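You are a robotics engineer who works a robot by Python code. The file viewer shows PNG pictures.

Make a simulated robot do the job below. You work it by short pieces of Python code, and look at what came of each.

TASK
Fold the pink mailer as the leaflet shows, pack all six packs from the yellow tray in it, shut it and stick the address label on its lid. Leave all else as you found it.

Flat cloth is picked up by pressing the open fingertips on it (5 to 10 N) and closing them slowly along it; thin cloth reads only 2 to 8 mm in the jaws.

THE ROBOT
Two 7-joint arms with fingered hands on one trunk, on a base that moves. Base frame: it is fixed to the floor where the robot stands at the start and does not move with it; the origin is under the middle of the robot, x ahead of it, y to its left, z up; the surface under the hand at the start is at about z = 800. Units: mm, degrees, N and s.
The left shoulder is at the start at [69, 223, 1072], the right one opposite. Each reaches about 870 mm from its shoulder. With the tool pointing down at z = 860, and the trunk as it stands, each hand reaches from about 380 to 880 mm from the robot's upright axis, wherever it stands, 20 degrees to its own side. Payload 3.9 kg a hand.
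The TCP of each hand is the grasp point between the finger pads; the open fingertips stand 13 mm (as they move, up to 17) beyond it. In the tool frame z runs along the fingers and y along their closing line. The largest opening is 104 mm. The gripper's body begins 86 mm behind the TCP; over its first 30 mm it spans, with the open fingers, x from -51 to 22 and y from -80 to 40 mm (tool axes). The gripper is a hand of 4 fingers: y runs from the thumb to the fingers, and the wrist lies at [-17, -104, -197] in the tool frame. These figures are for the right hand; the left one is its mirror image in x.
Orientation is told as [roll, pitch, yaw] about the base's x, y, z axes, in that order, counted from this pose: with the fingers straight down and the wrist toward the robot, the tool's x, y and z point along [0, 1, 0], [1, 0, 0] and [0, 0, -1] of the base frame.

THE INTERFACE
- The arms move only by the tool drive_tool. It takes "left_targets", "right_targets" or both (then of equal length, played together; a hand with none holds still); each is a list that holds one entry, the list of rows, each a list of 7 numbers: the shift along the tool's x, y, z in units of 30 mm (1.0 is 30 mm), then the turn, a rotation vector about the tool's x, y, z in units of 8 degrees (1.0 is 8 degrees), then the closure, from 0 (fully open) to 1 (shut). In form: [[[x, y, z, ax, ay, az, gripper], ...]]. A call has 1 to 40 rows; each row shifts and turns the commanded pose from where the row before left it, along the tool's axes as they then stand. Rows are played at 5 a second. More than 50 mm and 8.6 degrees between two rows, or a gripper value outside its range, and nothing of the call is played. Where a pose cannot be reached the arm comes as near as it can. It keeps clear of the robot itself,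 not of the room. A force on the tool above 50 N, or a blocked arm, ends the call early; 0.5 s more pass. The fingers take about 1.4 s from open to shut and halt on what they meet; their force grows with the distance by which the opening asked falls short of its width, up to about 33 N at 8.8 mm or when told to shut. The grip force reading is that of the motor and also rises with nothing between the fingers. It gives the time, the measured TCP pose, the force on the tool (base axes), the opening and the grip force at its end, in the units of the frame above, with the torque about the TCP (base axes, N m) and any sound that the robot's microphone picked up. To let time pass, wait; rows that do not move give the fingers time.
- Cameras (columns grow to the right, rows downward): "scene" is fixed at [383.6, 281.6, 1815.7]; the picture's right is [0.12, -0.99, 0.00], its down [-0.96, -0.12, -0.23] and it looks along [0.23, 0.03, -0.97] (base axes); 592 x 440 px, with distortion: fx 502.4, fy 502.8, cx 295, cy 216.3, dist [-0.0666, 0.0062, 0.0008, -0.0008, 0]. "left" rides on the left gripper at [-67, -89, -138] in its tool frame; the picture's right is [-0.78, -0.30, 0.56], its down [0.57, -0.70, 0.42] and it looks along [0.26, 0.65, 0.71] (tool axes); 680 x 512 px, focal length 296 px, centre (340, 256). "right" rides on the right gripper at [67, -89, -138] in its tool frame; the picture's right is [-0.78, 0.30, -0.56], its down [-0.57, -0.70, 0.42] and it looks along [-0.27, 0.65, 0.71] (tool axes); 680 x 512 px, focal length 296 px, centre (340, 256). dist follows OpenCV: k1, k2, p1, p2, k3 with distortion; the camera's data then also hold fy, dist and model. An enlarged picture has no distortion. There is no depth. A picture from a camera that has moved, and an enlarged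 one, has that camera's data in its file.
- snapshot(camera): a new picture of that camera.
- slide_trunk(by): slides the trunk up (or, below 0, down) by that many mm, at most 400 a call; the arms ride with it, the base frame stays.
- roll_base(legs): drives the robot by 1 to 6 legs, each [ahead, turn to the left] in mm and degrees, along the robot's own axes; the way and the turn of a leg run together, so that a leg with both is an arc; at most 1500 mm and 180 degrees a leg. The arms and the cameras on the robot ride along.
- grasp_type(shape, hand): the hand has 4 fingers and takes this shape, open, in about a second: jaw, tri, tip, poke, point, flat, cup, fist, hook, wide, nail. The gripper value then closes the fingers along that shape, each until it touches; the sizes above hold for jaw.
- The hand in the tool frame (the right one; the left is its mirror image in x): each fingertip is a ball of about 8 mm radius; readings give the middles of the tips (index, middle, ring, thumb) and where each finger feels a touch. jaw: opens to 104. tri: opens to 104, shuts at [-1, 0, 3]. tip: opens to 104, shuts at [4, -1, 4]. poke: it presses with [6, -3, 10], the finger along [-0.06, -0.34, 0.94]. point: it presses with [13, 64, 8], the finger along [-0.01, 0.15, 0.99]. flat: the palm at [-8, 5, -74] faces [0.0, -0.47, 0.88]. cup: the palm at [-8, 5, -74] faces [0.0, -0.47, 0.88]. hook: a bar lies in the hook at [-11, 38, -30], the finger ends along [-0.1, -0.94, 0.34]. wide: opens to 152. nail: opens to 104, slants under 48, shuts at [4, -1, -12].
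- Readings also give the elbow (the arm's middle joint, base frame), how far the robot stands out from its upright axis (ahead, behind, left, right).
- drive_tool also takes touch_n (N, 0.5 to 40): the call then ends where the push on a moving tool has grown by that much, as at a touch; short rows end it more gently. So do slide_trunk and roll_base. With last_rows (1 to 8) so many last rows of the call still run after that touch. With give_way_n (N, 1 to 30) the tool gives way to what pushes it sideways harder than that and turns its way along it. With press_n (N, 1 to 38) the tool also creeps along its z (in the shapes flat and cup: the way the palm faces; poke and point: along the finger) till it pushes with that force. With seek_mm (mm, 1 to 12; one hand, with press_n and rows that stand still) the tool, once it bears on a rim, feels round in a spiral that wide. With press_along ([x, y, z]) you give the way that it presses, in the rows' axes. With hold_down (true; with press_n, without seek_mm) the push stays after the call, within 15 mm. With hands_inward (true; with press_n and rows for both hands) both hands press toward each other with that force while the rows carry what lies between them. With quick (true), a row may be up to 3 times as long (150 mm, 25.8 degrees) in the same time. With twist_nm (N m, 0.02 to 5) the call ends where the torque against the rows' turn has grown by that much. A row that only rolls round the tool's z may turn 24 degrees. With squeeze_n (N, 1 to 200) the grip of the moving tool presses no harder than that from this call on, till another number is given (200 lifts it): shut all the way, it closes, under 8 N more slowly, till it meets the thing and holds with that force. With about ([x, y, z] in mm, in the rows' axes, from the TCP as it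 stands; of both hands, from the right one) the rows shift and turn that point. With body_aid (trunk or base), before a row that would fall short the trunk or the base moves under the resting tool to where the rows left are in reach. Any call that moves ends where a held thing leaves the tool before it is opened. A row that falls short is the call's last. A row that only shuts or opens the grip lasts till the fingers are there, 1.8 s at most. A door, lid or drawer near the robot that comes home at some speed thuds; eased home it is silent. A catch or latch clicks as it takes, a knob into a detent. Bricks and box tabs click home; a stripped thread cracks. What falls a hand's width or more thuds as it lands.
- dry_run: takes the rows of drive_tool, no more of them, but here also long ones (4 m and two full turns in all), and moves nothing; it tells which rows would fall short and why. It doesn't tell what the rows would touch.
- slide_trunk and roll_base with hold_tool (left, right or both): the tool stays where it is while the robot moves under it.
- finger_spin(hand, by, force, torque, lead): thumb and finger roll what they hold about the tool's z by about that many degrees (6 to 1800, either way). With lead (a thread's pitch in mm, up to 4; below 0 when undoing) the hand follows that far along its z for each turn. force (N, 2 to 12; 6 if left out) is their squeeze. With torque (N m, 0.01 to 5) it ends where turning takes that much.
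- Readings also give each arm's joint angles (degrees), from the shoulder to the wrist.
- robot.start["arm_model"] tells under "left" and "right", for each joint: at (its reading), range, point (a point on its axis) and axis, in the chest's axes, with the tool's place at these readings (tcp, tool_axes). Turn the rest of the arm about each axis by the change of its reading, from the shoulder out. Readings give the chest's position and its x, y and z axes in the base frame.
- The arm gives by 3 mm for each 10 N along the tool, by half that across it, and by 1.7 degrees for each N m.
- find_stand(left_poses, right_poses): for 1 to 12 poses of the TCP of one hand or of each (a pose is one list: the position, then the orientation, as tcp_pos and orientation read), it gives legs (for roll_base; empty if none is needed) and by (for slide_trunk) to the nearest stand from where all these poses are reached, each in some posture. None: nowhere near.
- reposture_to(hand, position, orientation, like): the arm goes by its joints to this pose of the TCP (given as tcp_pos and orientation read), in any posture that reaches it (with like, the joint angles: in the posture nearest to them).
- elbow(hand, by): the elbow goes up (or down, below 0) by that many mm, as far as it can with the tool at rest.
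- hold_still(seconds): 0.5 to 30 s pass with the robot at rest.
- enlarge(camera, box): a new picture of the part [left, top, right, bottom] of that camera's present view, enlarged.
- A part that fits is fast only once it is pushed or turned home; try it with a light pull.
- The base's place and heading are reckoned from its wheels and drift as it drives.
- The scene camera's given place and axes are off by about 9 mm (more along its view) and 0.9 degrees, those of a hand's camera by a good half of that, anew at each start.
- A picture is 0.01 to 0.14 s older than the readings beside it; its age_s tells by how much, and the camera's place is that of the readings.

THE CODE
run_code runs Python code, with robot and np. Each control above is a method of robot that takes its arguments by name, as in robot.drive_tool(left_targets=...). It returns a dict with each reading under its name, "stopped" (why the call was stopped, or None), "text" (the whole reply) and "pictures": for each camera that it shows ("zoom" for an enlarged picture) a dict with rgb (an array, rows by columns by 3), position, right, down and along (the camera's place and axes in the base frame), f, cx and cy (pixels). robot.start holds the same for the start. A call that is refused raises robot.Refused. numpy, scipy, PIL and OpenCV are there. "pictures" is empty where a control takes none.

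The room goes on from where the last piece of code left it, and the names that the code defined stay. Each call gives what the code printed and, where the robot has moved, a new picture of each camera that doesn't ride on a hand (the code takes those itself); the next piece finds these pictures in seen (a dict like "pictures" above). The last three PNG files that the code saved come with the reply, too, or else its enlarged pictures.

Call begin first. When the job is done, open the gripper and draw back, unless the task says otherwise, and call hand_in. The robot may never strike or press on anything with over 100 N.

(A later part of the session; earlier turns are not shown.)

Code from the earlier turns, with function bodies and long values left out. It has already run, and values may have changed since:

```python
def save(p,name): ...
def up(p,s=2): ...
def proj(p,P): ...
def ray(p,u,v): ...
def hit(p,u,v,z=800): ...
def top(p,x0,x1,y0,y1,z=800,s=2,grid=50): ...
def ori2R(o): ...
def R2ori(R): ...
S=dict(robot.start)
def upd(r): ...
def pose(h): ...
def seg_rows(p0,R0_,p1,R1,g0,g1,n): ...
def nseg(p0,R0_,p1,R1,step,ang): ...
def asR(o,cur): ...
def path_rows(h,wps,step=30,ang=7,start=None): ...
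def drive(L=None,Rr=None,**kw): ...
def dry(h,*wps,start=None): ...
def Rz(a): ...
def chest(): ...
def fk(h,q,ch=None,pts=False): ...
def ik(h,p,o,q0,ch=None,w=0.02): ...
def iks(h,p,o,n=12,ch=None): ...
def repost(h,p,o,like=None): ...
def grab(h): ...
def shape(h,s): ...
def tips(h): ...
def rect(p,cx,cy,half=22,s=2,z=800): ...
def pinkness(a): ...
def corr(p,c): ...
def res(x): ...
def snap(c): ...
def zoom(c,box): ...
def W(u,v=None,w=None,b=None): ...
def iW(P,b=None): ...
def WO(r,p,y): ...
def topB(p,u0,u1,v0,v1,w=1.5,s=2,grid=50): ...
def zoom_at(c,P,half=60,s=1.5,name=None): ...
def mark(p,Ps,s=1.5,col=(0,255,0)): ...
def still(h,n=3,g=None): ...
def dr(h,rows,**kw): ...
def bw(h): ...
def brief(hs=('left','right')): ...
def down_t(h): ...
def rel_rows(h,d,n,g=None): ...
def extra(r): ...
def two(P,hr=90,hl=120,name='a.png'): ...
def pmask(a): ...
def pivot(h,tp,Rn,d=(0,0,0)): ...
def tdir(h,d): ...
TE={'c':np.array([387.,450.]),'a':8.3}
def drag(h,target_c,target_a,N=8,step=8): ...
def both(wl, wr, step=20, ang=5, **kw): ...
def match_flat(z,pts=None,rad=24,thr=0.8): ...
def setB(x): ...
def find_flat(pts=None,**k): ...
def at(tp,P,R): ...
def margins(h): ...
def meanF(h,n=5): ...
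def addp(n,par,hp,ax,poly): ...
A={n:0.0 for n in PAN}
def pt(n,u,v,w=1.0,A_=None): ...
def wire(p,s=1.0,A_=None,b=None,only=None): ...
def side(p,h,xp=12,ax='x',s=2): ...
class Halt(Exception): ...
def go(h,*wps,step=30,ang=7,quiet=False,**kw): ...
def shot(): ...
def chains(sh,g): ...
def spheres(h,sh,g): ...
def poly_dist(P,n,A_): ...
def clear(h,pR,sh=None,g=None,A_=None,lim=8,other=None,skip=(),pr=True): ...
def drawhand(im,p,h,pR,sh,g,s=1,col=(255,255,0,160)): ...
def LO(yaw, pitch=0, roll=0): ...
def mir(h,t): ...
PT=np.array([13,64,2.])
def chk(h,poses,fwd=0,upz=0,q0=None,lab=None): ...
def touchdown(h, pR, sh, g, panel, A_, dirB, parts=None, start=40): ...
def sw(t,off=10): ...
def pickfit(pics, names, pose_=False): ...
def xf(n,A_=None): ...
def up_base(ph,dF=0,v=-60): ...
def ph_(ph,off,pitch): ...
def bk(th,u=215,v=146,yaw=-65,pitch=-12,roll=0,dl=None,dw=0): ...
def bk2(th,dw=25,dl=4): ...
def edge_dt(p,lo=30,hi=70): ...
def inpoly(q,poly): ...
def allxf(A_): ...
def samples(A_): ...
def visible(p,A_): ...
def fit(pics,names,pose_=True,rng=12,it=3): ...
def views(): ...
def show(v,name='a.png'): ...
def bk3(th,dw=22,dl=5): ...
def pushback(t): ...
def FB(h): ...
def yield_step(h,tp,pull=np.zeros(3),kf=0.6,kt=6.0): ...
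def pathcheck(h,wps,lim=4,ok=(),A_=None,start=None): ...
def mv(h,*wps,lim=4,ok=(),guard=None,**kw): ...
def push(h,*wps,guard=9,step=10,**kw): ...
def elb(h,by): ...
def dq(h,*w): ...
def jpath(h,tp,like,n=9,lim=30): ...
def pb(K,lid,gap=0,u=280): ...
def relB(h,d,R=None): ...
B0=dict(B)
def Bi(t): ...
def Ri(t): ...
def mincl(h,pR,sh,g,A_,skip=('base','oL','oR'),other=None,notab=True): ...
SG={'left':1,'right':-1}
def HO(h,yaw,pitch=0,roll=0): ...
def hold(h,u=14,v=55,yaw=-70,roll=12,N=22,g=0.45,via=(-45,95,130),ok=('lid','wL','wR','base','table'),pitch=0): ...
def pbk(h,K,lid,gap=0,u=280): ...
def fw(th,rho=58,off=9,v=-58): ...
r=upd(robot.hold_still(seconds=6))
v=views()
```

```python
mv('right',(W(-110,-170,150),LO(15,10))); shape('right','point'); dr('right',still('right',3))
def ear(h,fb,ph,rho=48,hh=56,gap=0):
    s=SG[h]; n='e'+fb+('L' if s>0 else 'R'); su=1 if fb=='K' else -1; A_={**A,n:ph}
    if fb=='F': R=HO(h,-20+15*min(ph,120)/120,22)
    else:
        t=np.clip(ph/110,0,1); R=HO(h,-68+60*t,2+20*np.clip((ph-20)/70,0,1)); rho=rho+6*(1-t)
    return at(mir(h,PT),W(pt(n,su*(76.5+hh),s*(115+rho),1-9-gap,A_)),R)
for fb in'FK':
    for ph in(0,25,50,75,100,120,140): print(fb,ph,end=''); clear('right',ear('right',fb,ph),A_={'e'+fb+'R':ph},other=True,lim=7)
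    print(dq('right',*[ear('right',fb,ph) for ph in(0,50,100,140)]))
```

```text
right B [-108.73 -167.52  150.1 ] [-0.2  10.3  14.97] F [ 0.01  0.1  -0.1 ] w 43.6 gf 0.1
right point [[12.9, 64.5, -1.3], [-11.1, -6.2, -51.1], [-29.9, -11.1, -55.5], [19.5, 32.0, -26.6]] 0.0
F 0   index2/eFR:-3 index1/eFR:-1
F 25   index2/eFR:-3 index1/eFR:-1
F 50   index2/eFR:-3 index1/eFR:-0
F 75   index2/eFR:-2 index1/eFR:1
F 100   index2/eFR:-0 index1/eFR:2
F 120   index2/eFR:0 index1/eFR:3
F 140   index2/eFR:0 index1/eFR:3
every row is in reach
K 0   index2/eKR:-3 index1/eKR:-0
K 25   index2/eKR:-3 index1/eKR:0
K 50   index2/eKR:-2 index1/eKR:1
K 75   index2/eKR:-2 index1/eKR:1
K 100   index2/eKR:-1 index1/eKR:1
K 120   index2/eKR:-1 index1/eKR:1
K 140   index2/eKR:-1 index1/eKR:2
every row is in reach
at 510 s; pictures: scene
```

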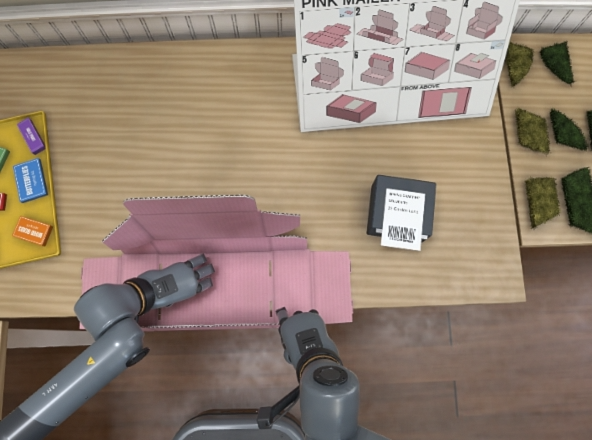

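```python
def do_ear(h,fb,peak=135,pre=None,start=0):
    s=SG[h]; n='e'+fb+('L' if s>0 else 'R')
    p,R=ear(h,fb,start,gap=12)
    if pre is None: pre=[(p+[0,0,55],R)]
    mv(h,*pre,(p,R),lim=4,step=20)
    push(h,*[ear(h,fb,t) for t in list(np.arange(start,peak-5,15))+[peak]],guard=7,step=10)
    A[n]=peak; v=views(); fit(v,[n,fb],rng=8,it=2,pose_=False)
    go(h,*[ear(h,fb,t) for t in(peak-15,peak-30,peak-45,peak-58)],step=10)
    A[n]=peak-40
    p,R=pose(h); go(h,(p+[0,0,45],R),step=12)
    v=views(); fit(v,[n,'F','K'],rng=12); show(v)
do_ear('right','F')
```

```text
right B [-145.07 -193.18   84.5 ] [ 0.2  22.   19.87] F [-0.17 -0.48  0.2 ] w 96.3 gf 0.1
STOPPED stopped in row 14 (right hand): the force on the tool changed by as much as was asked; the commanded pose now lies on the row's line, as far along as the tool got
right B [ -87.27 -158.9    82.6 ] [ 0.1  22.   10.57] F [-3.92  0.87  2.8 ] w 0.0 gf 0.0
Traceback (most recent call last):
  File "code83", line 13, in <module>
    do_ear('right','F')
    ~~~~~~^^^^^^^^^^^^^
  File "code83", line 7, in do_ear
    push(h,*[ear(h,fb,t) for t in list(np.arange(start,peak-5,15))+[peak]],guard=7,step=10)
    ~~~~^^^^^^^^^^^^^^^^^^^^^^^^^^^^^^^^^^^^^^^^^^^^^^^^^^^^^^^^^^^^^^^^^^^^^^^^^^^^^^^^^^^
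  File "code64", line 20, in push
    if r['stopped']: raise Halt('guard')
                     ^^^^^^^^^^^^^^^^^^^
Halt: guard
at 516 s; pictures: scene
```

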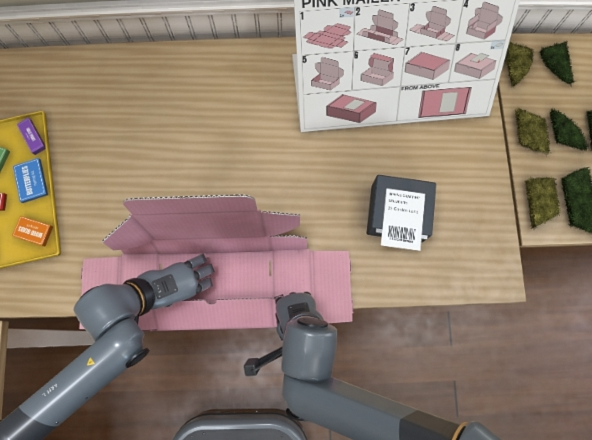

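```python
print(S.get('right_touch'),iW(tips('right')))
A.update(F=125,eFR=30); v=views(); fit(v,['F','eFR'],rng=15); show(v)
```

```text
[[9.3, 72.1, 5.6], None, None, None] [[ -31.22 -136.04   58.78]
 [ -70.32 -166.12  137.65]
 [ -68.45 -185.82  143.39]
 [ -54.16 -134.36   95.28]]
{'F': 134.4, 'eFR': 23.3} [433.5 439.6] 8.38 med px 0.68
at 516 s; pictures: a.png
```

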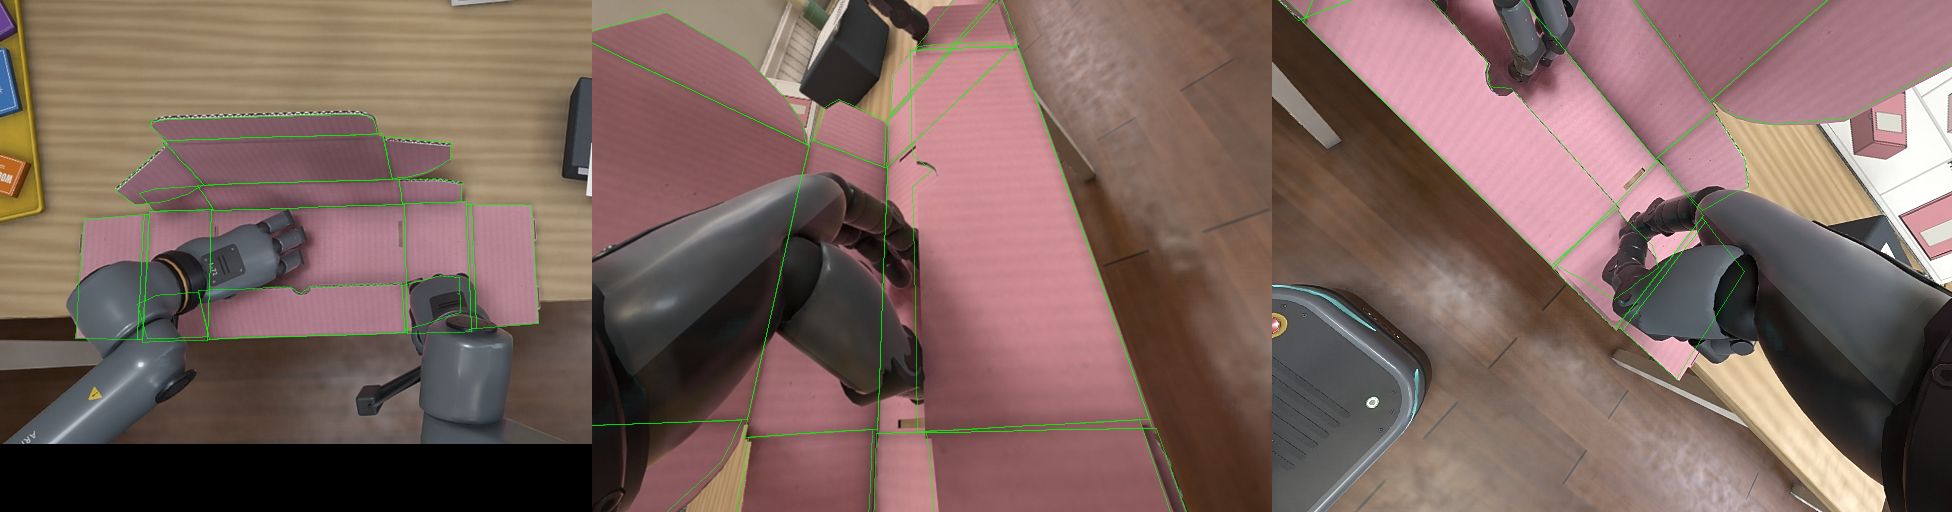

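```python
go('right',*[ear('right','F',t) for t in(60,40,20,5)],ear('right','F',0,gap=14),step=12)
A.update(F=95,eFR=3); v=views(); fit(v,['F','eFR','K'],rng=10)
def ear(h,fb,ph,gap=0):
    s=SG[h]; n='e'+fb+('L' if s>0 else 'R'); su=1 if fb=='K' else -1; A_={**A,n:ph}
    t=np.clip((ph-70)/35,0,1); hh=17+35*t; rho=60-8*t
    if fb=='F': R=HO(h,np.interp(ph,[0,70,105,140],[-20,-60,-50,-30]),-10+32*t)
    else:
        R=HO(h,np.interp(ph,[0,50,70,105,140],[-85,-85,-75,-35,-10]),-10+32*t); A_['K']=max(A['K'],np.interp(ph,[0,20,70,100],[80,90,88,80]))
    return at(mir(h,PT),W(pt(n,su*(76.5+hh),s*(115+rho),1-10-gap,A_)),R)
for fb in'KF':
    for ph in(0,25,50,70,85,100,120,140): print(fb,ph,end=''); clear('right',ear('right',fb,ph),A_={'e'+fb+'R':ph,'K':(np.interp(ph,[0,20,70,100],[80,90,88,80]) if fb=='K' else 80),**({'eKR':93} if fb=='F' else {})},other=True,lim=6)
    print(dq('right',*[ear('right',fb,ph) for ph in(0,50,70,100,140)]))
```

```text
right B [-105.05 -194.93   78.  ] [-0.1  22.1  19.52] F [ 0.42 -0.57 -0.6 ] w 0.0 gf 0.0
{'F': 114.8, 'eFR': 18.4, 'K': 72.7} [433.1 428.1] 12.32 med px 7.04
K 0   index1/eKR:-6 index2/eKR:-2 index0/eKR:-1 palm/printer:2 wrist/printer:4
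K 25   index2/eKR:1 index1/eKR:3 palm/printer:4 wrist/printer:6
K 50   index2/eKR:1 index1/eKR:5
K 70   index2/eKR:1 index1/eKR:6
K 85   index2/eKR:1 index1/eKR:2
K 100   index2/eKR:-1 index1/eKR:-1
K 120   index2/eKR:-1 index1/eKR:-0
K 140   index2/eKR:-1 index1/eKR:1
right hand would fall short: row 15, 16 (row 15: the arm is stretched; short by 13.0 mm and 4.0 degrees; another posture of the arm reaches the last p
F 0   index2/eFR:1
F 25   index2/oR:-0 index2/eFR:1 index2/table:2
F 50   index2/table:-8 index2/oR:-8 index2/eFR:1 thumb2/iR:4 thumb2/rR:4 thumb2/oR:6
F 70   index2/table:-8 index2/oR:-7 thumb2/oR:-2 thumb2/rR:-2 thumb2/table:-0 thumb2/iR:1 index2/eFR:1 thumb1/rR:2 thumb1/iR:2 index1/oR:2 thumb1/oR:3 thumb1/table:4 index1/table:4
F 85   index2/oR:-3 index2/table:-1 index2/eFR:1 index1/eFR:3 index2/base:5
F 100   index1/eFR:-3 index2/eFR:-2
F 120   index1/eFR:-4 thumb2/F:-4 thumb2/eFR:-3 index2/eFR:-3 thumb1/F:1 thumb1/eFR:3
F 140   thumb2/F:-7 index1/eFR:-4 index2/eFR:-3 thumb2/eFR:5 middle1/F:6
every row is in reach
at 520 s; pictures: scene, 583_zoom.png
```

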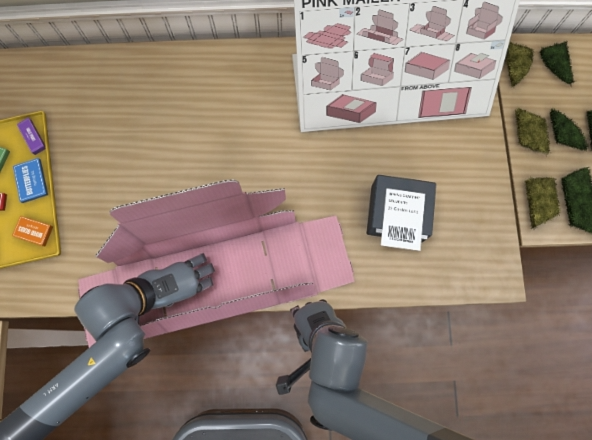

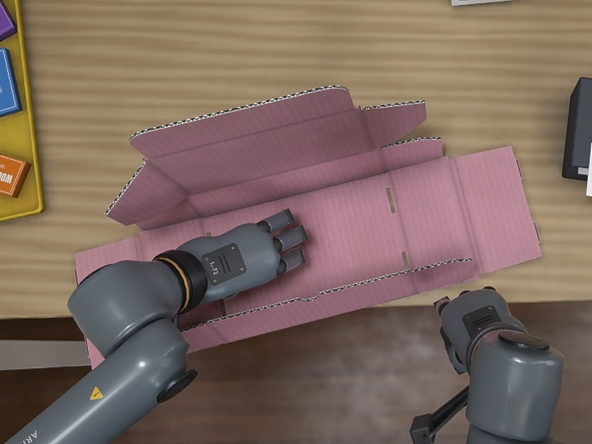

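```python
go('right',relB('right',[-10,-10,70]))
B={'c':np.array([445.,440.]),'a':20.0}; A.update(F=120,eFR=0,K=77,lid=7)
v=views(); fit(v,[],rng=8); fit(v,['F','eFR','K','lid','wL'],rng=12); show(v); bw('left'); print(iW(tips('left')),iW(np.r_[B['c'],800],TE))
```

```text
right B [-126.08 -187.49  149.6 ] [-0.1  21.8  15.48] F [-0.69 -0.36 -0.1 ] w 0.0 gf 0.0
{} [452.  441.5] 20.85 med px 1.52
{'F': 106.5, 'eFR': -2.5, 'K': 79.8, 'lid': 6.7, 'wL': 34.2} [452.1 441.5] 21.07 med px 0.73
left B [10.3  52.36 16.8 ] [ 12.5   -1.6  -82.47] F [ 0.72  0.47 22.8 ] w 55.2 gf 0.9
[[ 6.58 15.71 12.23]
 [26.07 18.29 15.97]
 [46.58 20.16 25.27]
 [ 4.92 88.1  14.11]] [ 63.2  -17.77   0.  ]
at 521 s; pictures: scene, a.png
```

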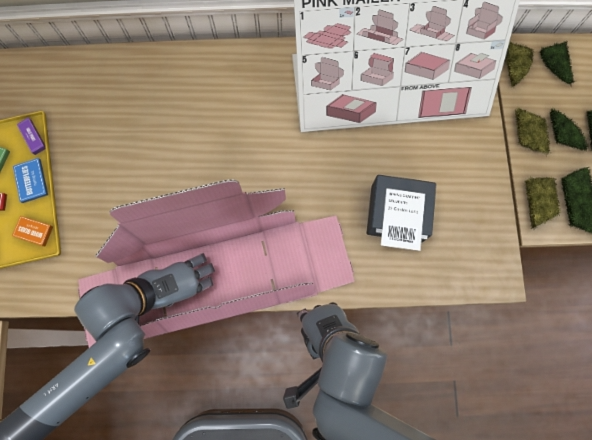

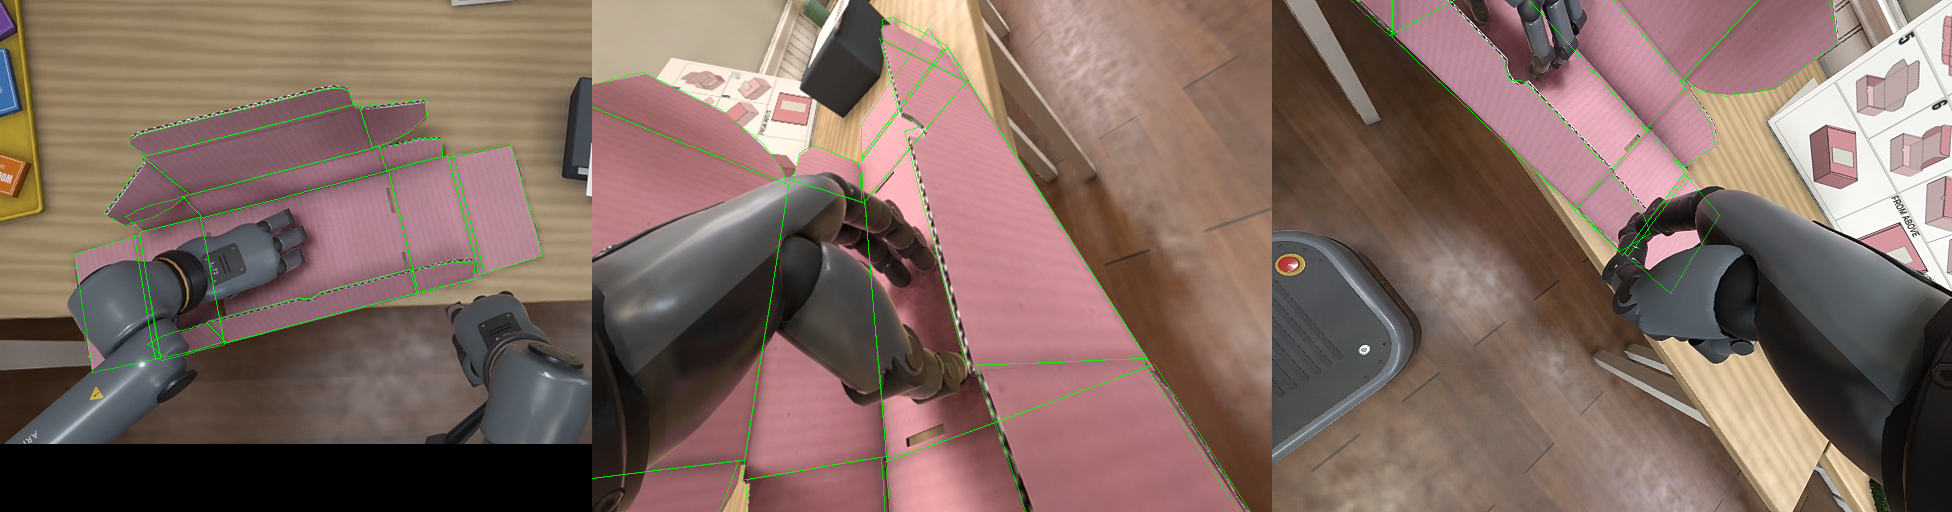

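```python
shape('right','jaw')
JM=lambda g:np.array([-11,60-52*g,4.])
def pullF(h,th,gap=0,rho=58,v=-62,g=0.3):
    return at(mir(h,JM(g)),W(pt('F',-76.5-rho,v,1+9+gap,{**A,'F':th})),LO(0,(th-90)*0.4))
P0=pullF('right',106.5,6); P=[pullF('right',t) for t in(106,95,83,71)]; Pb=[pullF('right',t) for t in(85,100)]+[pullF('right',100,8)]
for t,q in zip((106,95,83,71),P): clear('right',q,'jaw',0.3,{'F':t},other=True)
mv('right',(P0[0]+[0,0,60],P0[1],0.3),P0,lim=3,step=20)
push('right',*P,guard=7); go('right',*Pb,step=10)
A['F']=90; v=views(); fit(v,['F','eFR','K'],rng=10); show(v)
```

```text
right jaw [[11.9, 59.4, 3.7], [-10.7, 52.6, 5.7], [-34.2, 53.1, 2.2], [0.6, -56.4, 1.4]] 94.2
   ring2/F:-1 index2/F:-1 index1/F:-1 ring1/F:-0 middle2/F:-0 middle1/F:0
   index2/F:-1 ring2/F:-0 middle2/F:-0 index1/F:2 ring1/F:2 middle1/F:2
   index2/F:-1 middle2/F:0 ring2/F:0 index1/F:4 ring1/F:4 middle1/F:5
   index2/F:-1 middle2/F:0 ring2/F:1 index1/F:6 ring1/F:7 middle1/F:7
PATH right {('index2', 'F'): 0, ('middle2', 'F'): 1, ('ring2', 'F'): 1}
Traceback (most recent call last):
  File "code87", line 8, in <module>
    mv('right',(P0[0]+[0,0,60],P0[1],0.3),P0,lim=3,step=20)
    ~~^^^^^^^^^^^^^^^^^^^^^^^^^^^^^^^^^^^^^^^^^^^^^^^^^^^^^
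  File "code64", line 15, in mv
    if w: print('PATH',h,{k:round(v) for k,v in w.items()}); raise Halt('path')
                                                             ^^^^^^^^^^^^^^^^^^
Halt: path
at 522 s; pictures: scene
```

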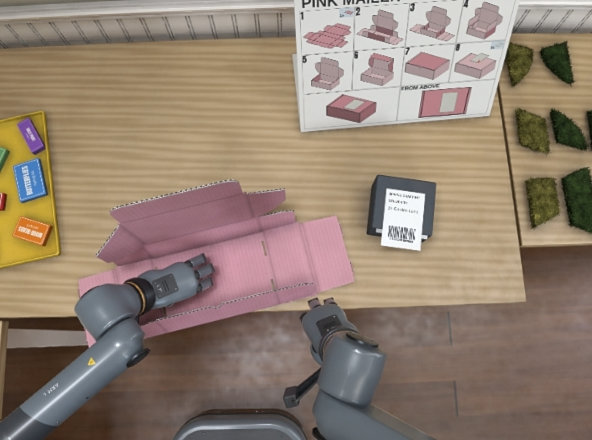

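```python
P0=pullF('right',106.5,14)
mv('right',(P0[0]+[0,0,60],P0[1],0.3),P0,lim=3,step=20)
push('right',*P,guard=7); go('right',*Pb,step=10)
A['F']=90; v=views(); fit(v,['F','eFR','K'],rng=10); show(v)
```

```text
right B [-78.47 -51.79  61.4 ] [-0.1   6.5  -0.07] F [-0.95  0.58  0.4 ] w 75.8 gf 0.1
right B [-131.82  -49.24   55.6 ] [-0.   -7.4  -0.27] F [ 1.9  -0.09 -1.3 ] w 75.7 gf 0.0
right B [-93.16 -49.88  61.4 ] [-0.2   3.9   0.33] F [-0.64  0.57  0.5 ] w 74.7 gf 0.1
{'F': 86.6, 'eFR': 0.7, 'K': 79.8} [451.8 441.4] 21.01 med px 0.74
at 529 s; pictures: scene, a.png
```

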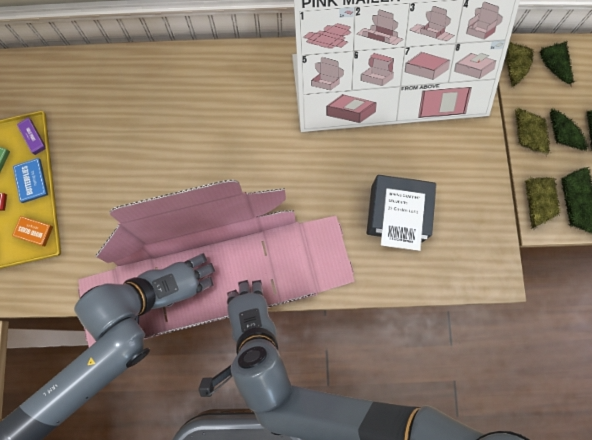

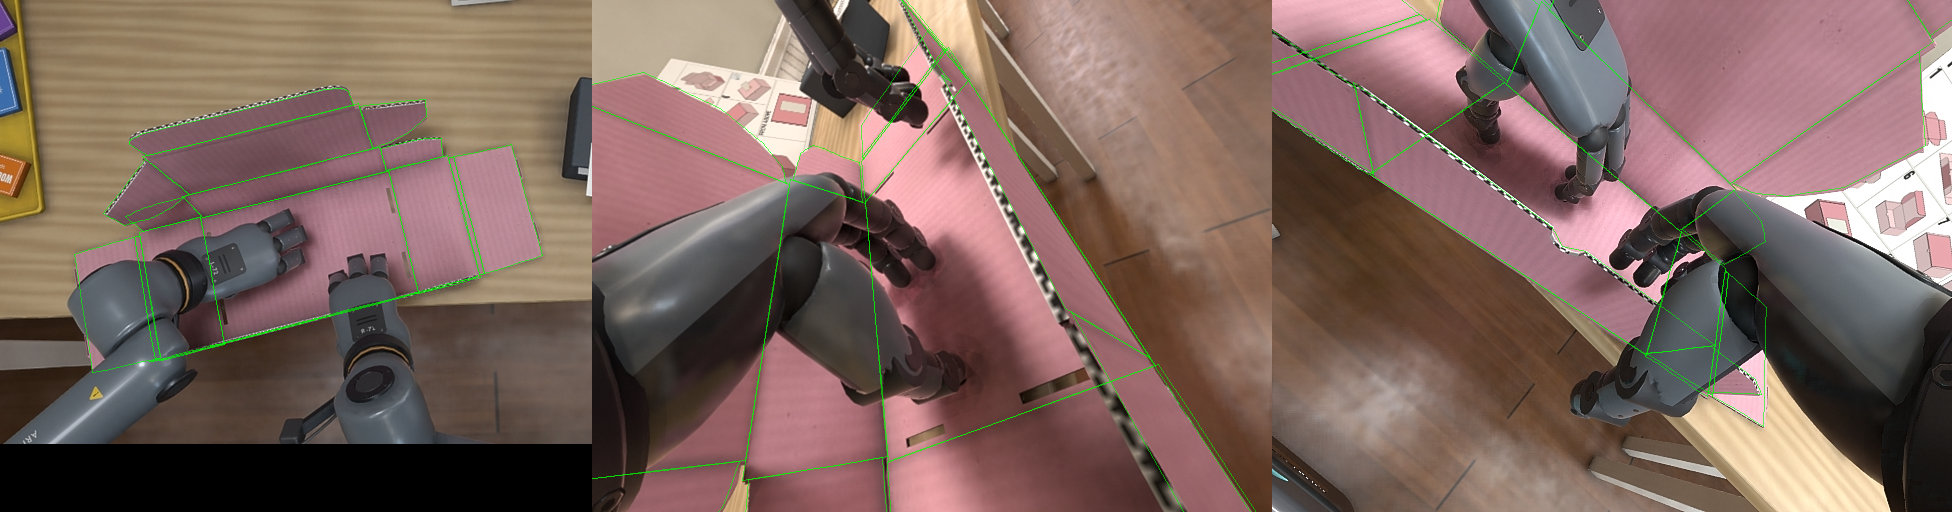

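```python
def lowF(gap,b=None,g=0.3):
    b=b or B; R=Rz(b['a'])@ori2R([0,-4,0]); return at(JM(g),W(-75.5+9+gap,-80,14,b),R)
clear('right',lowF(0),other=True,lim=8)
mv('right',(lowF(14)[0]+[0,0,40],lowF(14)[1]),lowF(6),lim=2,step=15)
dr('left',still('left',8),press_n=5,press_along=down_t('left'),hold_down=True); bw('left')
piv=W(8,52,0)[:2]; B0=dict(B)
def Bi(t):
    da=(8.3-B0['a'])*t; return {'c':piv+Rz(da)[:2,:2]@(B0['c']-piv),'a':B0['a']+da}
push('right',*[lowF(0,Bi(t)) for t in(0,.33,.66,1)],guard=10,step=6)
B=Bi(1); v=views(); fit(v,['F','K'],rng=5); show(v); print(iW(np.r_[B['c'],800],TE)); bw('left')
```

```text
ring0/F:-9 index0/F:-8 middle0/F:-5 index2/F:1 ring2/F:2 middle2/F:2 ring0/eFR:2 ring1/F:3 index1/F:4 middle2/base:4 middle1/F:5 index2/base:5 middle2/table:6 index2/table:7 ring2/eFR:7 ring2/base:8
PATH right {('index0', 'F'): -2, ('ring0', 'F'): -3, ('middle0', 'F'): -1}
Traceback (most recent call last):
  File "code89", line 5, in <module>
    mv('right',(lowF(14)[0]+[0,0,40],lowF(14)[1]),lowF(6),lim=2,step=15)
    ~~^^^^^^^^^^^^^^^^^^^^^^^^^^^^^^^^^^^^^^^^^^^^^^^^^^^^^^^^^^^^^^^^^^
  File "code64", line 15, in mv
    if w: print('PATH',h,{k:round(v) for k,v in w.items()}); raise Halt('path')
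                                                             ^^^^^^^^^^^^^^^^^^
Halt: path
at 529 s; pictures: none, as the robot has not moved
```

```python
def lowF(gap,b=None,g=0.3):
    b=b or B; R=Rz(b['a'])@ori2R([0,15,0]); return at(JM(g),W(-75.5+9+gap,-80,14,b),R)
clear('right',lowF(0),other=True,lim=8)
mv('right',(lowF(14)[0]+[0,0,40],lowF(14)[1]),lowF(6),lim=2,step=15)
dr('left',still('left',8),press_n=5,press_along=down_t('left'),hold_down=True); bw('left')
piv=W(8,52,0)[:2]; B0=dict(B)
def Bi(t):
    da=(8.3-B0['a'])*t; return {'c':piv+Rz(da)[:2,:2]@(B0['c']-piv),'a':B0['a']+da}
push('right',*[lowF(0,Bi(t)) for t in(0,.33,.66,1)],guard=10,step=6)
B=Bi(1); v=views(); fit(v,['F','K'],rng=5); show(v); print(iW(np.r_[B['c'],800],TE)); bw('left')
```

```text
index2/F:1 middle2/F:2 ring2/F:3 middle2/base:4 index2/base:5 middle2/table:6 index2/table:7 ring2/base:8
right B [-104.25  -69.64   30.7 ] [ 0.1  15.1  -0.01] F [-0.32  0.55 -0.3 ] w 74.5 gf 0.1
left B [ 9.07 54.7  18.8 ] [ 12.2   -0.8  -82.81] F [ 1.24 -1.23  5.5 ] w 57.3 gf 0.1
right B [-132.05  -42.46   30.3 ] [  0.1   14.7  -12.71] F [ 2.69 -1.36  0.2 ] w 74.9 gf 0.0
{'F': 80.2, 'K': 83.0} [440.8 444.3] 11.7 med px 1.15
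[ 52.41 -13.41   0.  ]
left B [10.09 50.2  17.6 ] [ 12.   -0.6 -73.7] F [-2.1  -0.28  6.7 ] w 56.4 gf 0.1
at 536 s; pictures: scene, a.png
```

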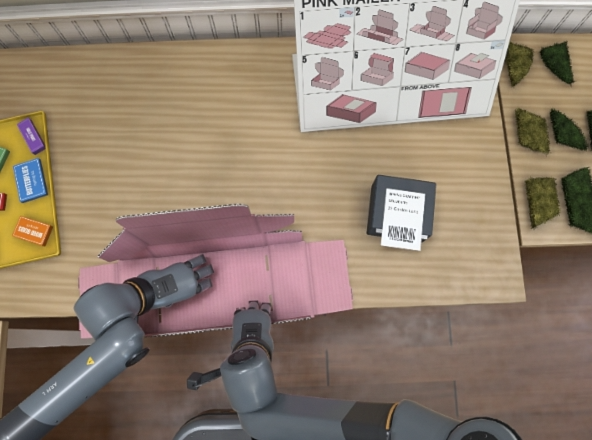

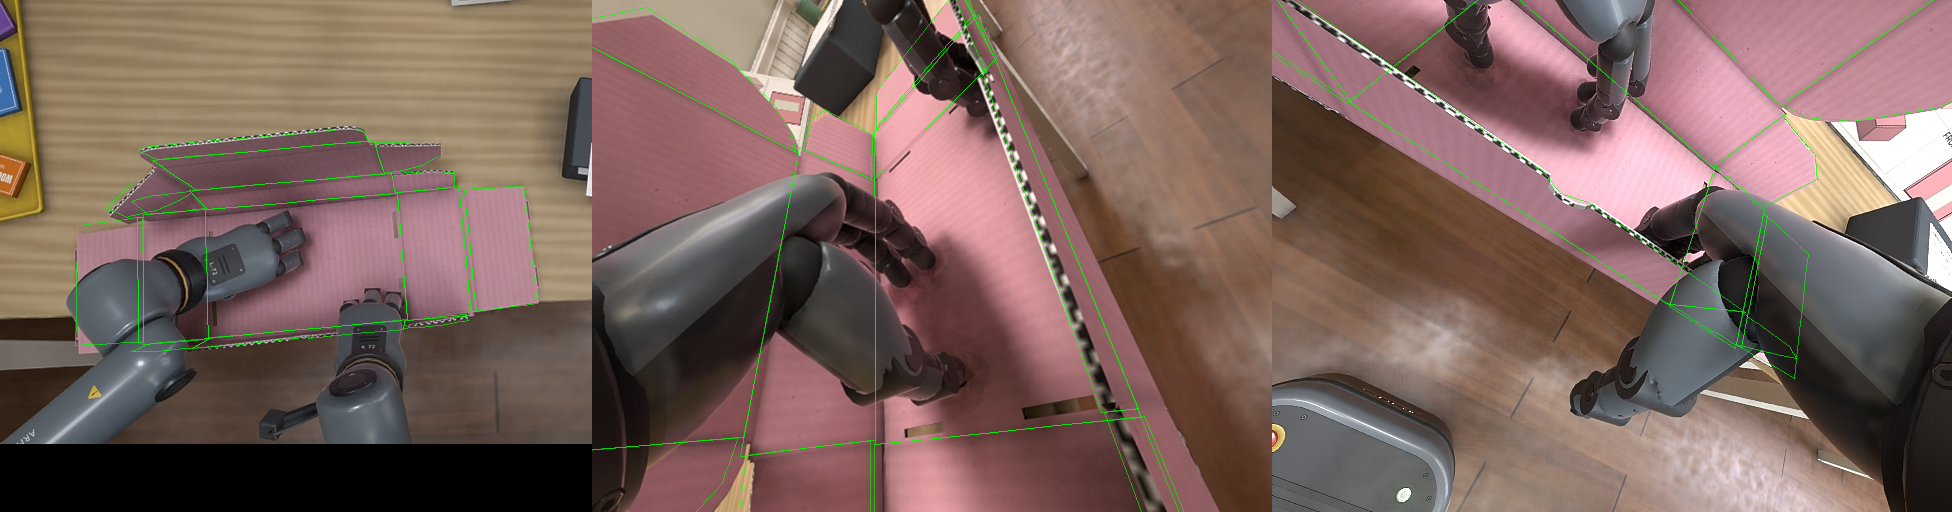

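```python
fit(v,['F','K','lid'],rng=5); 
push('right',relB('right',[-14,0,0]),guard=10,step=5)
go('right',relB('right',[10,0,0]),step=8)
dr('left',still('left',10),press_n=22,press_along=down_t('left'),hold_down=True); bw('left')
go('right',relB('right',[8,0,85]),step=15)
B['a']-=3; B['c']=W(-6,0,0)[:2]; A['F']=86
v=views(); fit(v,[],rng=5); fit(v,['F','K','lid','eFR'],rng=6); show(v); print(iW(np.r_[B['c'],800],TE)); bw('left')
```

```text
{'F': 84.4, 'K': 82.2, 'lid': 6.8} [435.4 443. ] 12.94 med px 0.69
right B [-120.31  -61.99   30.6 ] [ 0.2  14.7  -4.54] F [2.97 1.78 1.2 ] w 74.9 gf 0.0
right B [-113.95  -64.68   30.1 ] [ 0.1  14.8  -4.64] F [-0.77  1.1  -1.4 ] w 74.8 gf 0.1
left B [17.1  47.53 16.9 ] [ 12.3   -1.7  -75.04] F [-1.95  3.12 23.  ] w 56.6 gf 0.1
right B [-105.4   -65.41  116.1 ] [ 0.   14.7  -4.64] F [0.28 0.35 0.  ] w 74.8 gf 0.0
{} [427.5 439.8] 9.36 med px 0.71
{'F': 86.3, 'K': 83.0, 'lid': 6.8, 'eFR': 0.6} [427.5 439.9] 9.46 med px 0.55
[ 38.63 -15.88   0.  ]
left B [22.34 50.86 16.6 ] [ 12.3   -1.7  -71.56] F [-3.52  2.61 21.9 ] w 56.4 gf 0.0
at 543 s; pictures: scene, a.png
```

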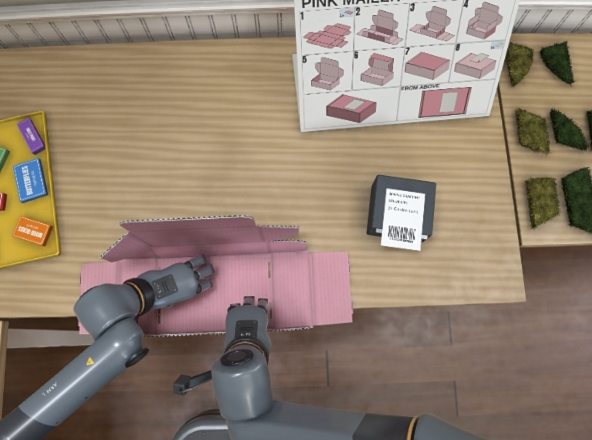

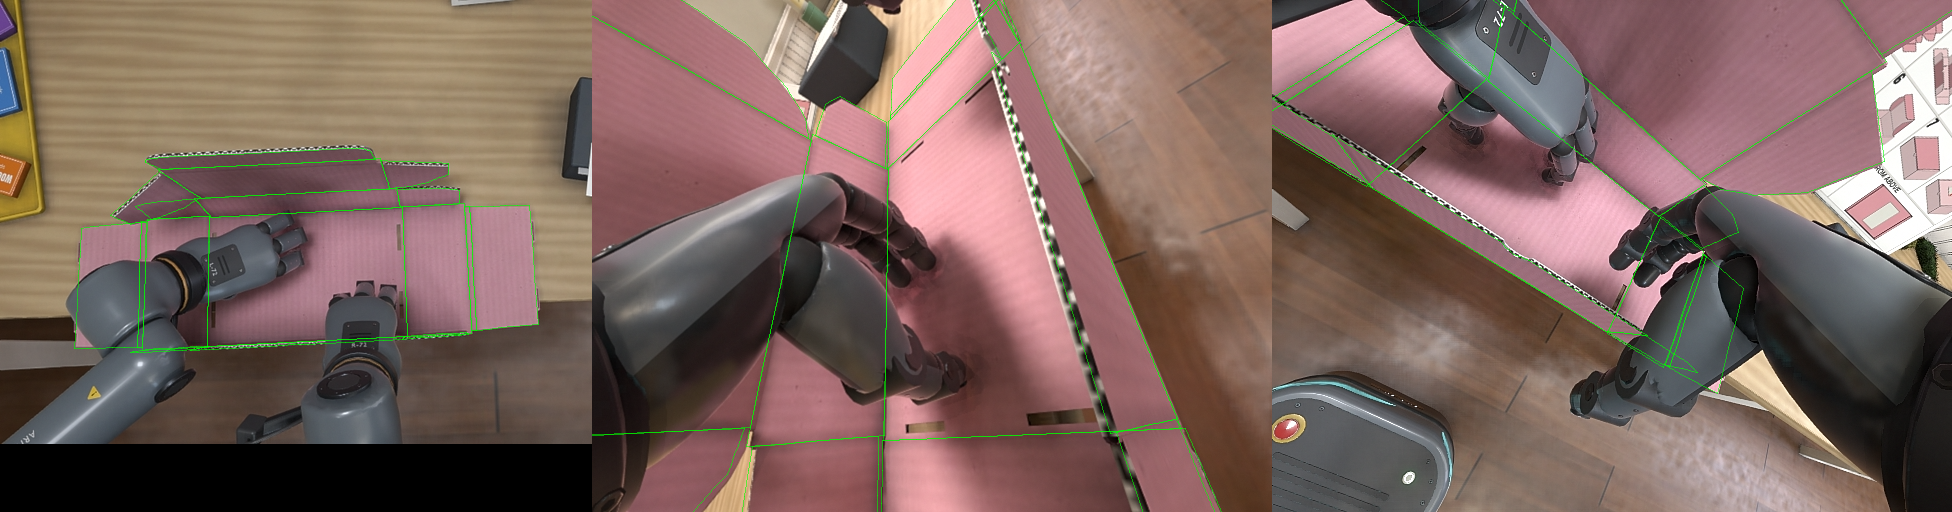

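```python
OBJ={'printer':dict(c=np.array([640,85.]),a=0,hs=(56,63,82)),'label':dict(c=np.array([590,85.]),a=0,hs=(45,42,84))}
def earA(h,fb,ph):
    n='e'+fb+('L' if h=='left' else 'R'); return {**A,n:ph,fb:A[fb]+np.interp(ph,[0,15,60,90,140],[0,4,3,0,-5])}
def ear(h,fb,ph,gap=0):
    s=SG[h]; n='e'+fb+('L' if s>0 else 'R'); su=1 if fb=='K' else -1; A_=earA(h,fb,ph)
    t=np.clip((ph-70)/35,0,1); hh=17+33*t; rho=59-7*t
    if fb=='F': R=HO(h,np.interp(ph,[0,70,105,140],[-20,-60,-50,-35]),-10+32*t)
    else: R=HO(h,np.interp(ph,[0,50,70,105,140],[-75,-75,-70,-35,-10]),-6+28*t,-18*np.clip(1-ph/70,0,1))
    pR=at(mir(h,PT),W(pt(n,su*(76.5+hh),s*(115+rho),1-10,A_)),R); nn=xf(n,A_)[0][:,2]
    p,R=touchdown(h,pR,'point',0,n,A_,nn,['index2'],10)
    return p-Rz(B['a'])@nn*gap,R
shape('right','point'); dr('right',still('right',3))
for fb in'KF':
    for ph in(0,25,50,70,85,100,120,140): print(fb,ph,end=''); clear('right',ear('right',fb,ph),A_={**earA('right',fb,ph),**({'eKR':93} if fb=='F' else {})},other=True,lim=6)
pre=[(W(-40,-250,140),LO(45,0)),(ear('right','K',0,14)[0]+Rz(B['a'])@[0,-45,45],ear('right','K',0)[1])]
print(pathcheck('right',pre+[ear('right','K',0,14)],5)); print(dq('right',*pre,*[ear('right','K',ph) for ph in(0,50,70,100,140)]))
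```

```text
right point [[12.7, 66.3, -0.6], [-10.9, -8.3, -51.0], [-29.8, -10.7, -57.5], [20.1, 33.2, -28.3]] 0.2
K 0   index2/eKR:-0 index1/eKR:1 index0/eKR:5 palm/printer:6
K 25   index2/eKR:-0 index1/eKR:3
K 50   index2/eKR:-1 index1/eKR:3
K 70   index2/eKR:-0 index1/eKR:3
K 85   index2/eKR:-0 index1/eKR:0
K 100   index1/eKR:-0 index2/eKR:-0
K 120   index2/eKR:-0 index1/eKR:0
K 140   index2/eKR:-0 index1/eKR:1
F 0   index2/eFR:-0 index1/eFR:4
F 25   index2/eFR:-0
F 50   index2/eFR:-0
F 70   index2/eFR:0
F 85   index2/eFR:-0 index1/eFR:1
F 100   index1/eFR:-0 index2/eFR:-0
F 120   index2/eFR:-0 index1/eFR:0
F 140   index2/eFR:0 index1/eFR:3
{}
Traceback (most recent call last):
  File "code92", line 17, in <module>
    print(pathcheck('right',pre+[ear('right','K',0,14)],5)); print(dq('right',*pre,*[ear('right','K',ph) for ph in(0,50,70,100,140)]))
                                                                   ~~^^^^^^^^^^^^^^^^^^^^^^^^^^^^^^^^^^^^^^^^^^^^^^^^^^^^^^^^^^^^^^^^
  File "code66", line 5, in dq
    rows=path_rows(h,w,20,5); r=robot.dry_run(**{h+'_targets':[[[float(x) for x in q] for q in rows]]}); return r['text'].split('\n')[0][:150]
                                ~~~~~~~~~~~~~^^^^^^^^^^^^^^^^^^^^^^^^^^^^^^^^^^^^^^^^^^^^^^^^^^^^^^^^^^
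Refused: the rows must be a list of 1 to 40 entries
at 545 s; pictures: scene
```

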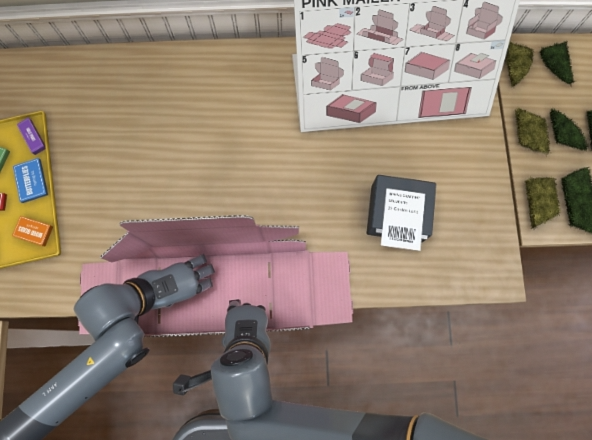

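```python
def dq(h,*w):
    rows=path_rows(h,w,30,7)
    if len(rows)>40: rows=path_rows(h,w,120,22)
    r=robot.dry_run(**{h+'_targets':[[[float(x) for x in q] for q in rows]]}); return r['text'].split('\n')[0][:200]
def need(h,*w):
    t=dq(h,*w)
    if 'every row' not in t: print(t); raise Halt('reach')
PH=list(range(0,141,10)); E={ph:ear('right','K',ph) for ph in PH}; E0=ear('right','K',0,14)
need('right',*pre,E0,*[E[p] for p in(30,50,70,100,140)])
mv('right',*pre,E0,lim=4,step=20)
push('right',*[E[p] for p in(0,10,20,30,40,50)],guard=7)
A['eKR']=48; v=views(); fit(v,['eKR','K'],rng=12); show(v)
```

```text
right hand would fall short: row 12, 13, 15 (row 12: the arm is stretched; short by 9.0 mm and 2.0 degrees; another posture of the arm reaches the last pose; with body_aid the robot looks for a place 
Traceback (most recent call last):
  File "code93", line 10, in <module>
    need('right',*pre,E0,*[E[p] for p in(30,50,70,100,140)])
    ~~~~^^^^^^^^^^^^^^^^^^^^^^^^^^^^^^^^^^^^^^^^^^^^^^^^^^^^
  File "code93", line 8, in need
    if 'every row' not in t: print(t); raise Halt('reach')
                                       ^^^^^^^^^^^^^^^^^^^
Halt: reach
at 545 s; pictures: scene
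```

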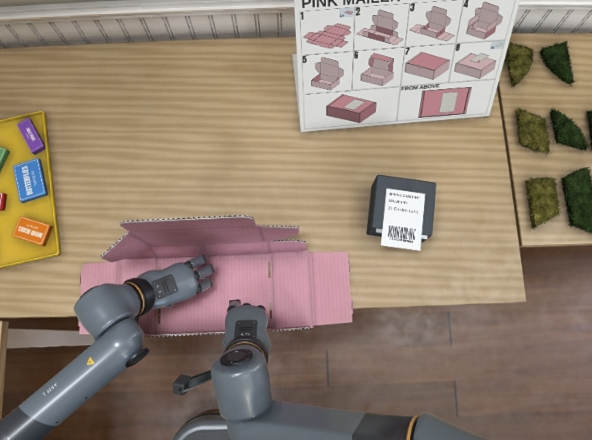

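```python
r=upd(robot.slide_trunk(by=-70,hold_tool='both')); print(r['stopped'],S['chest position'])
dr('left',still('left',5),press_n=22,press_along=down_t('left'),hold_down=True); bw('left')
need('right',*pre,E0,*[E[p] for p in(30,50,70,100,140)])
mv('right',*pre,E0,lim=4,step=20)
push('right',*[E[p] for p in(0,10,20,30,40,50)],guard=7)
A['eKR']=48; v=views(); fit(v,['eKR','K'],rng=12); show(v)
```

```text
None [-128.6, 381.2, 1185.4]
left B [21.81 53.17 16.6 ] [ 12.3   -1.4  -71.26] F [-2.83  1.89 22.5 ] w 58.4 gf 0.0
right hand would fall short: row 13 (row 13: the arm is stretched; short by 24.0 mm and 5.0 degrees; another posture of the arm reaches the last pose; with body_aid the robot looks for a place from wh
Traceback (most recent call last):
  File "code94", line 4, in <module>
    need('right',*pre,E0,*[E[p] for p in(30,50,70,100,140)])
    ~~~~^^^^^^^^^^^^^^^^^^^^^^^^^^^^^^^^^^^^^^^^^^^^^^^^^^^^
  File "code93", line 8, in need
    if 'every row' not in t: print(t); raise Halt('reach')
                                       ^^^^^^^^^^^^^^^^^^^
Halt: reach
at 548 s; pictures: scene
```

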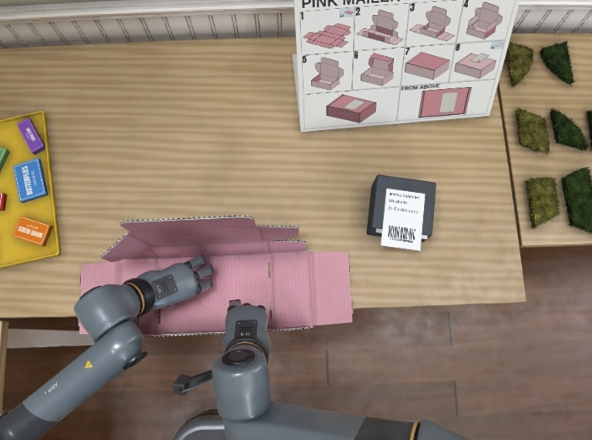

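```python
margins('right'); print(S['right_elbow'])
ps=pre+[E0]+[E[p] for p in(30,50,70,100,140)]
chk('right',ps); print(); chk('right',ps,60,0); print(); chk('right',ps,0,0,[40,32,-41,60,80,-57,-46])
```

```text
right [  88.7   66.9 -100.5  133.7   58.7  -64.6   94. ] margin 10.300000000000011
[224.3, 11.8, 1254.0]
   0 [ 35  91 -43 122  94 -43  -9] err 0.0 margin 22 elbow [  92  -97 1205]
   1 [ 65  33 -26  21  91 -92 -79] err 26.1 margin 19 elbow [ 264  120 1124]
   2 [ 62  28 -28  21  91 -86 -79] err 25.5 margin 19 elbow [ 260  139 1104]
   3 [ 47  43 -37  56 103 -79 -69] err 0.0 margin 36 elbow [ 215   47 1068]
   4 [ 38  49 -34  74 100 -72 -63] err 0.0 margin 43 elbow [ 183   11 1055]
   5 [ 29  53 -31  91  93 -62 -53] err 0.0 margin 53 elbow [ 146  -18 1042]
   6 [ 58  66 -68 109  75 -61  15] err 0.0 margin 35 elbow [ 199  -21 1155]
   7 [ 70  59 -79 109  69 -68  57] err 0.0 margin 35 elbow [ 233   21 1176]

   0 [ 11 102 -23 133  95 -36  -7] err 0.0 margin 11 elbow [ 104 -100 1240]
   1 [ 54  46 -40  45 111 -90 -71] err 0.0 margin 25 elbow [ 291   57 1102]
   2 [ 51  40 -39  46 106 -86 -70] err 0.0 margin 29 elbow [ 289   76 1075]
   3 [ 34  53 -34  79 105 -74 -61] err 0.0 margin 41 elbow [ 223   -4 1057]
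   4 [ 27  57 -30  92 100 -68 -58] err 0.0 margin 47 elbow [ 194  -25 1051]
   5 [ 18  59 -27 105  91 -59 -48] err 0.0 margin 39 elbow [ 158  -45 1046]
   6 [ 48  72 -62 123  69 -63  21] err 0.0 margin 21 elbow [ 225  -43 1150]
   7 [ 64  65 -77 123  64 -70  64] err 0.0 margin 21 elbow [ 271   -1 1171]

   0 [ 16  76 -18 121  84 -58  -9] err 0.0 margin 23 elbow [  82  -93 1122]
   1 [ 65  33 -26  21  91 -92 -79] err 26.1 margin 19 elbow [ 264  120 1124]
   2 [ 62  28 -28  21  91 -86 -79] err 25.5 margin 19 elbow [ 260  139 1104]
   3 [ 47  43 -37  56 103 -79 -69] err 0.0 margin 36 elbow [ 215   47 1068]
   4 [ 38  49 -34  74 100 -72 -63] err 0.0 margin 43 elbow [ 183   11 1055]
   5 [ 29  53 -31  91  93 -62 -53] err 0.0 margin 53 elbow [ 146  -18 1042]
   6 [ 58  66 -68 109  75 -61  15] err 0.0 margin 35 elbow [ 199  -21 1155]
   7 [ 70  59 -79 109  69 -68  57] err 0.0 margin 35 elbow [ 233   21 1176]
at 548 s; pictures: none, as the robot has not moved
```

```python
mv('right',(W(-50,-200,140),LO(35,0)),lim=8)
r=upd(robot.roll_base(legs=[[60,0]],hold_tool='both')); print(r['stopped'],S['robot x, y, heading'])
dr('left',still('left',5),press_n=22,press_along=down_t('left'),hold_down=True); bw('left')
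v=views(); fit(v,['K','F'],rng=4)
E={ph:ear('right','K',ph) for ph in PH}; E0=ear('right','K',0,14)
need('right',*pre,E0,*[E[p] for p in(30,50,70,100,140)])
mv('right',*pre,E0,lim=4,step=20)
push('right',*[E[p] for p in(0,10,20,30,40,50)],guard=7)
A['eKR']=48; v=views(); fit(v,['eKR','K'],rng=12); show(v)
```

```text
right B [ -51.16 -199.88  139.7 ] [ 0.    0.   35.04] F [ 0.07 -0.21  0.  ] w 96.0 gf 0.2
None [-64.2, 390.5, 7.4]
left B [22.14 51.5  17.7 ] [ 12.4   -1.6  -71.36] F [-1.58  2.09 22.  ] w 56.7 gf 0.2
{'K': 83.1, 'F': 86.6} [427.8 439. ] 9.41 med px 0.71
right B [  97.15 -237.99    5.7 ] [18.1  -6.   75.09] F [ 0.41  0.03 -0.5 ] w 96.0 gf 0.0
right B [  33.58 -226.45   14.1 ] [ 4.9  -5.8  74.69] F [-0.03 -0.81  0.2 ] w 96.0 gf 0.0
{'eKR': 49.4, 'K': 90.2} [428.7 439.4] 9.77 med px 1.00
at 560 s; pictures: scene, a.png
```

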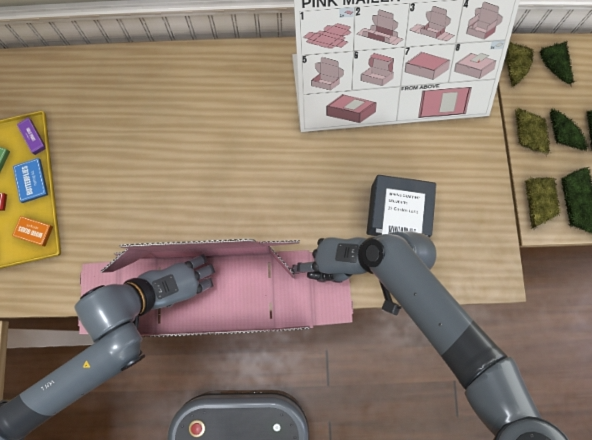

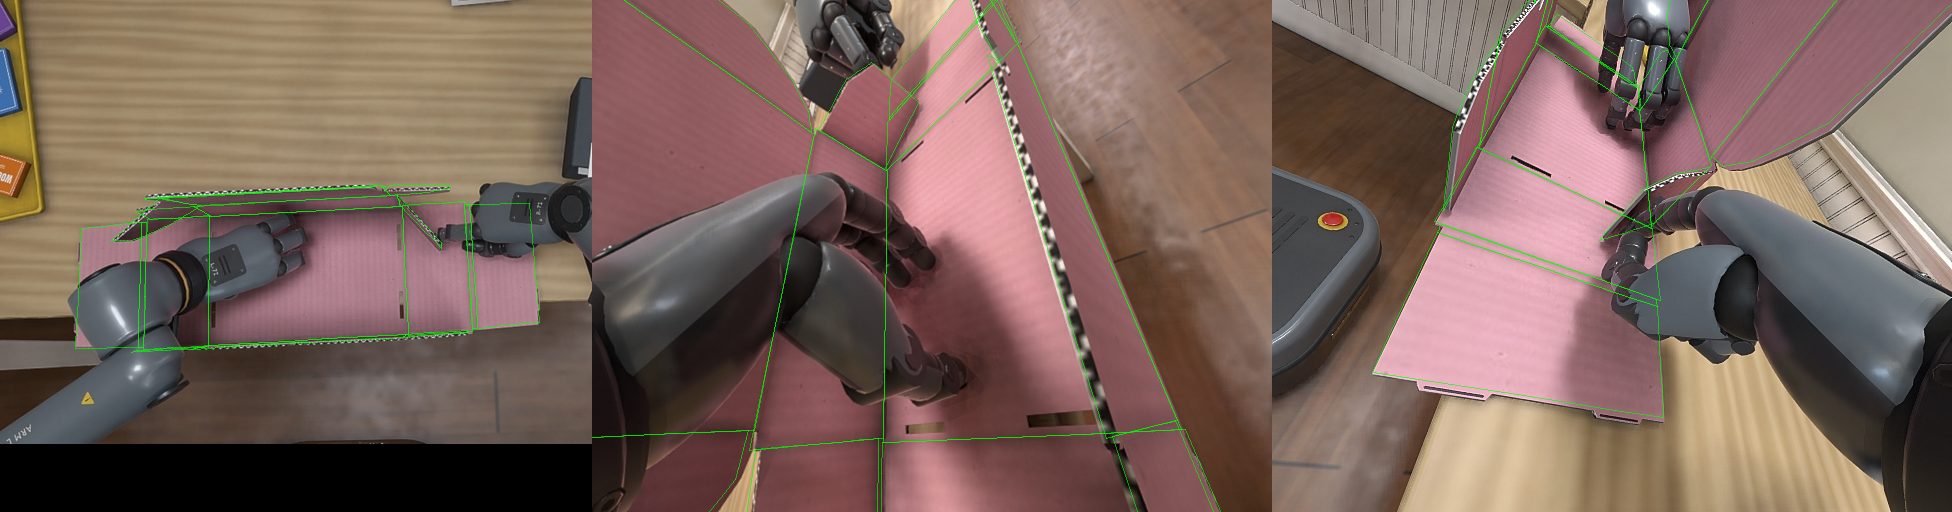

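```python
push('right',*[E[p] for p in range(60,141,10)],guard=7)
A['eKR']=135; v=views(); fit(v,['eKR','K'],rng=12,pose_=False); show(v,'b.png')
go('right',*[E[p] for p in(130,120,110,100)],step=10); go('right',relB('right',[-5,-12,0]),relB('right',[-10,-18,50]),step=12)
A['eKR']=95; v=views(); fit(v,['eKR','K','lid'],rng=14); show(v)
```

```text
right B [ -12.3  -102.93   85.6 ] [-0.2  21.9   9.63] F [-1.38 -0.37  0.2 ] w 0.1 gf 0.0
{'eKR': 135.4, 'K': 76.3} [428.7 439.4] 9.77 med px 0.90
right B [ -10.98 -164.76   72.7 ] [ 0.4  18.   40.03] F [-0.58 -0.41  0.  ] w 0.1 gf 0.1
right B [ -20.92 -183.03  123.1 ] [ 0.4  18.   39.83] F [-0.26 -0.36 -0.1 ] w 0.1 gf 0.0
{'eKR': 91.4, 'K': 80.0, 'lid': 6.4} [428.5 439.1] 9.57 med px 0.69
at 571 s; pictures: scene, b.png, a.png
```

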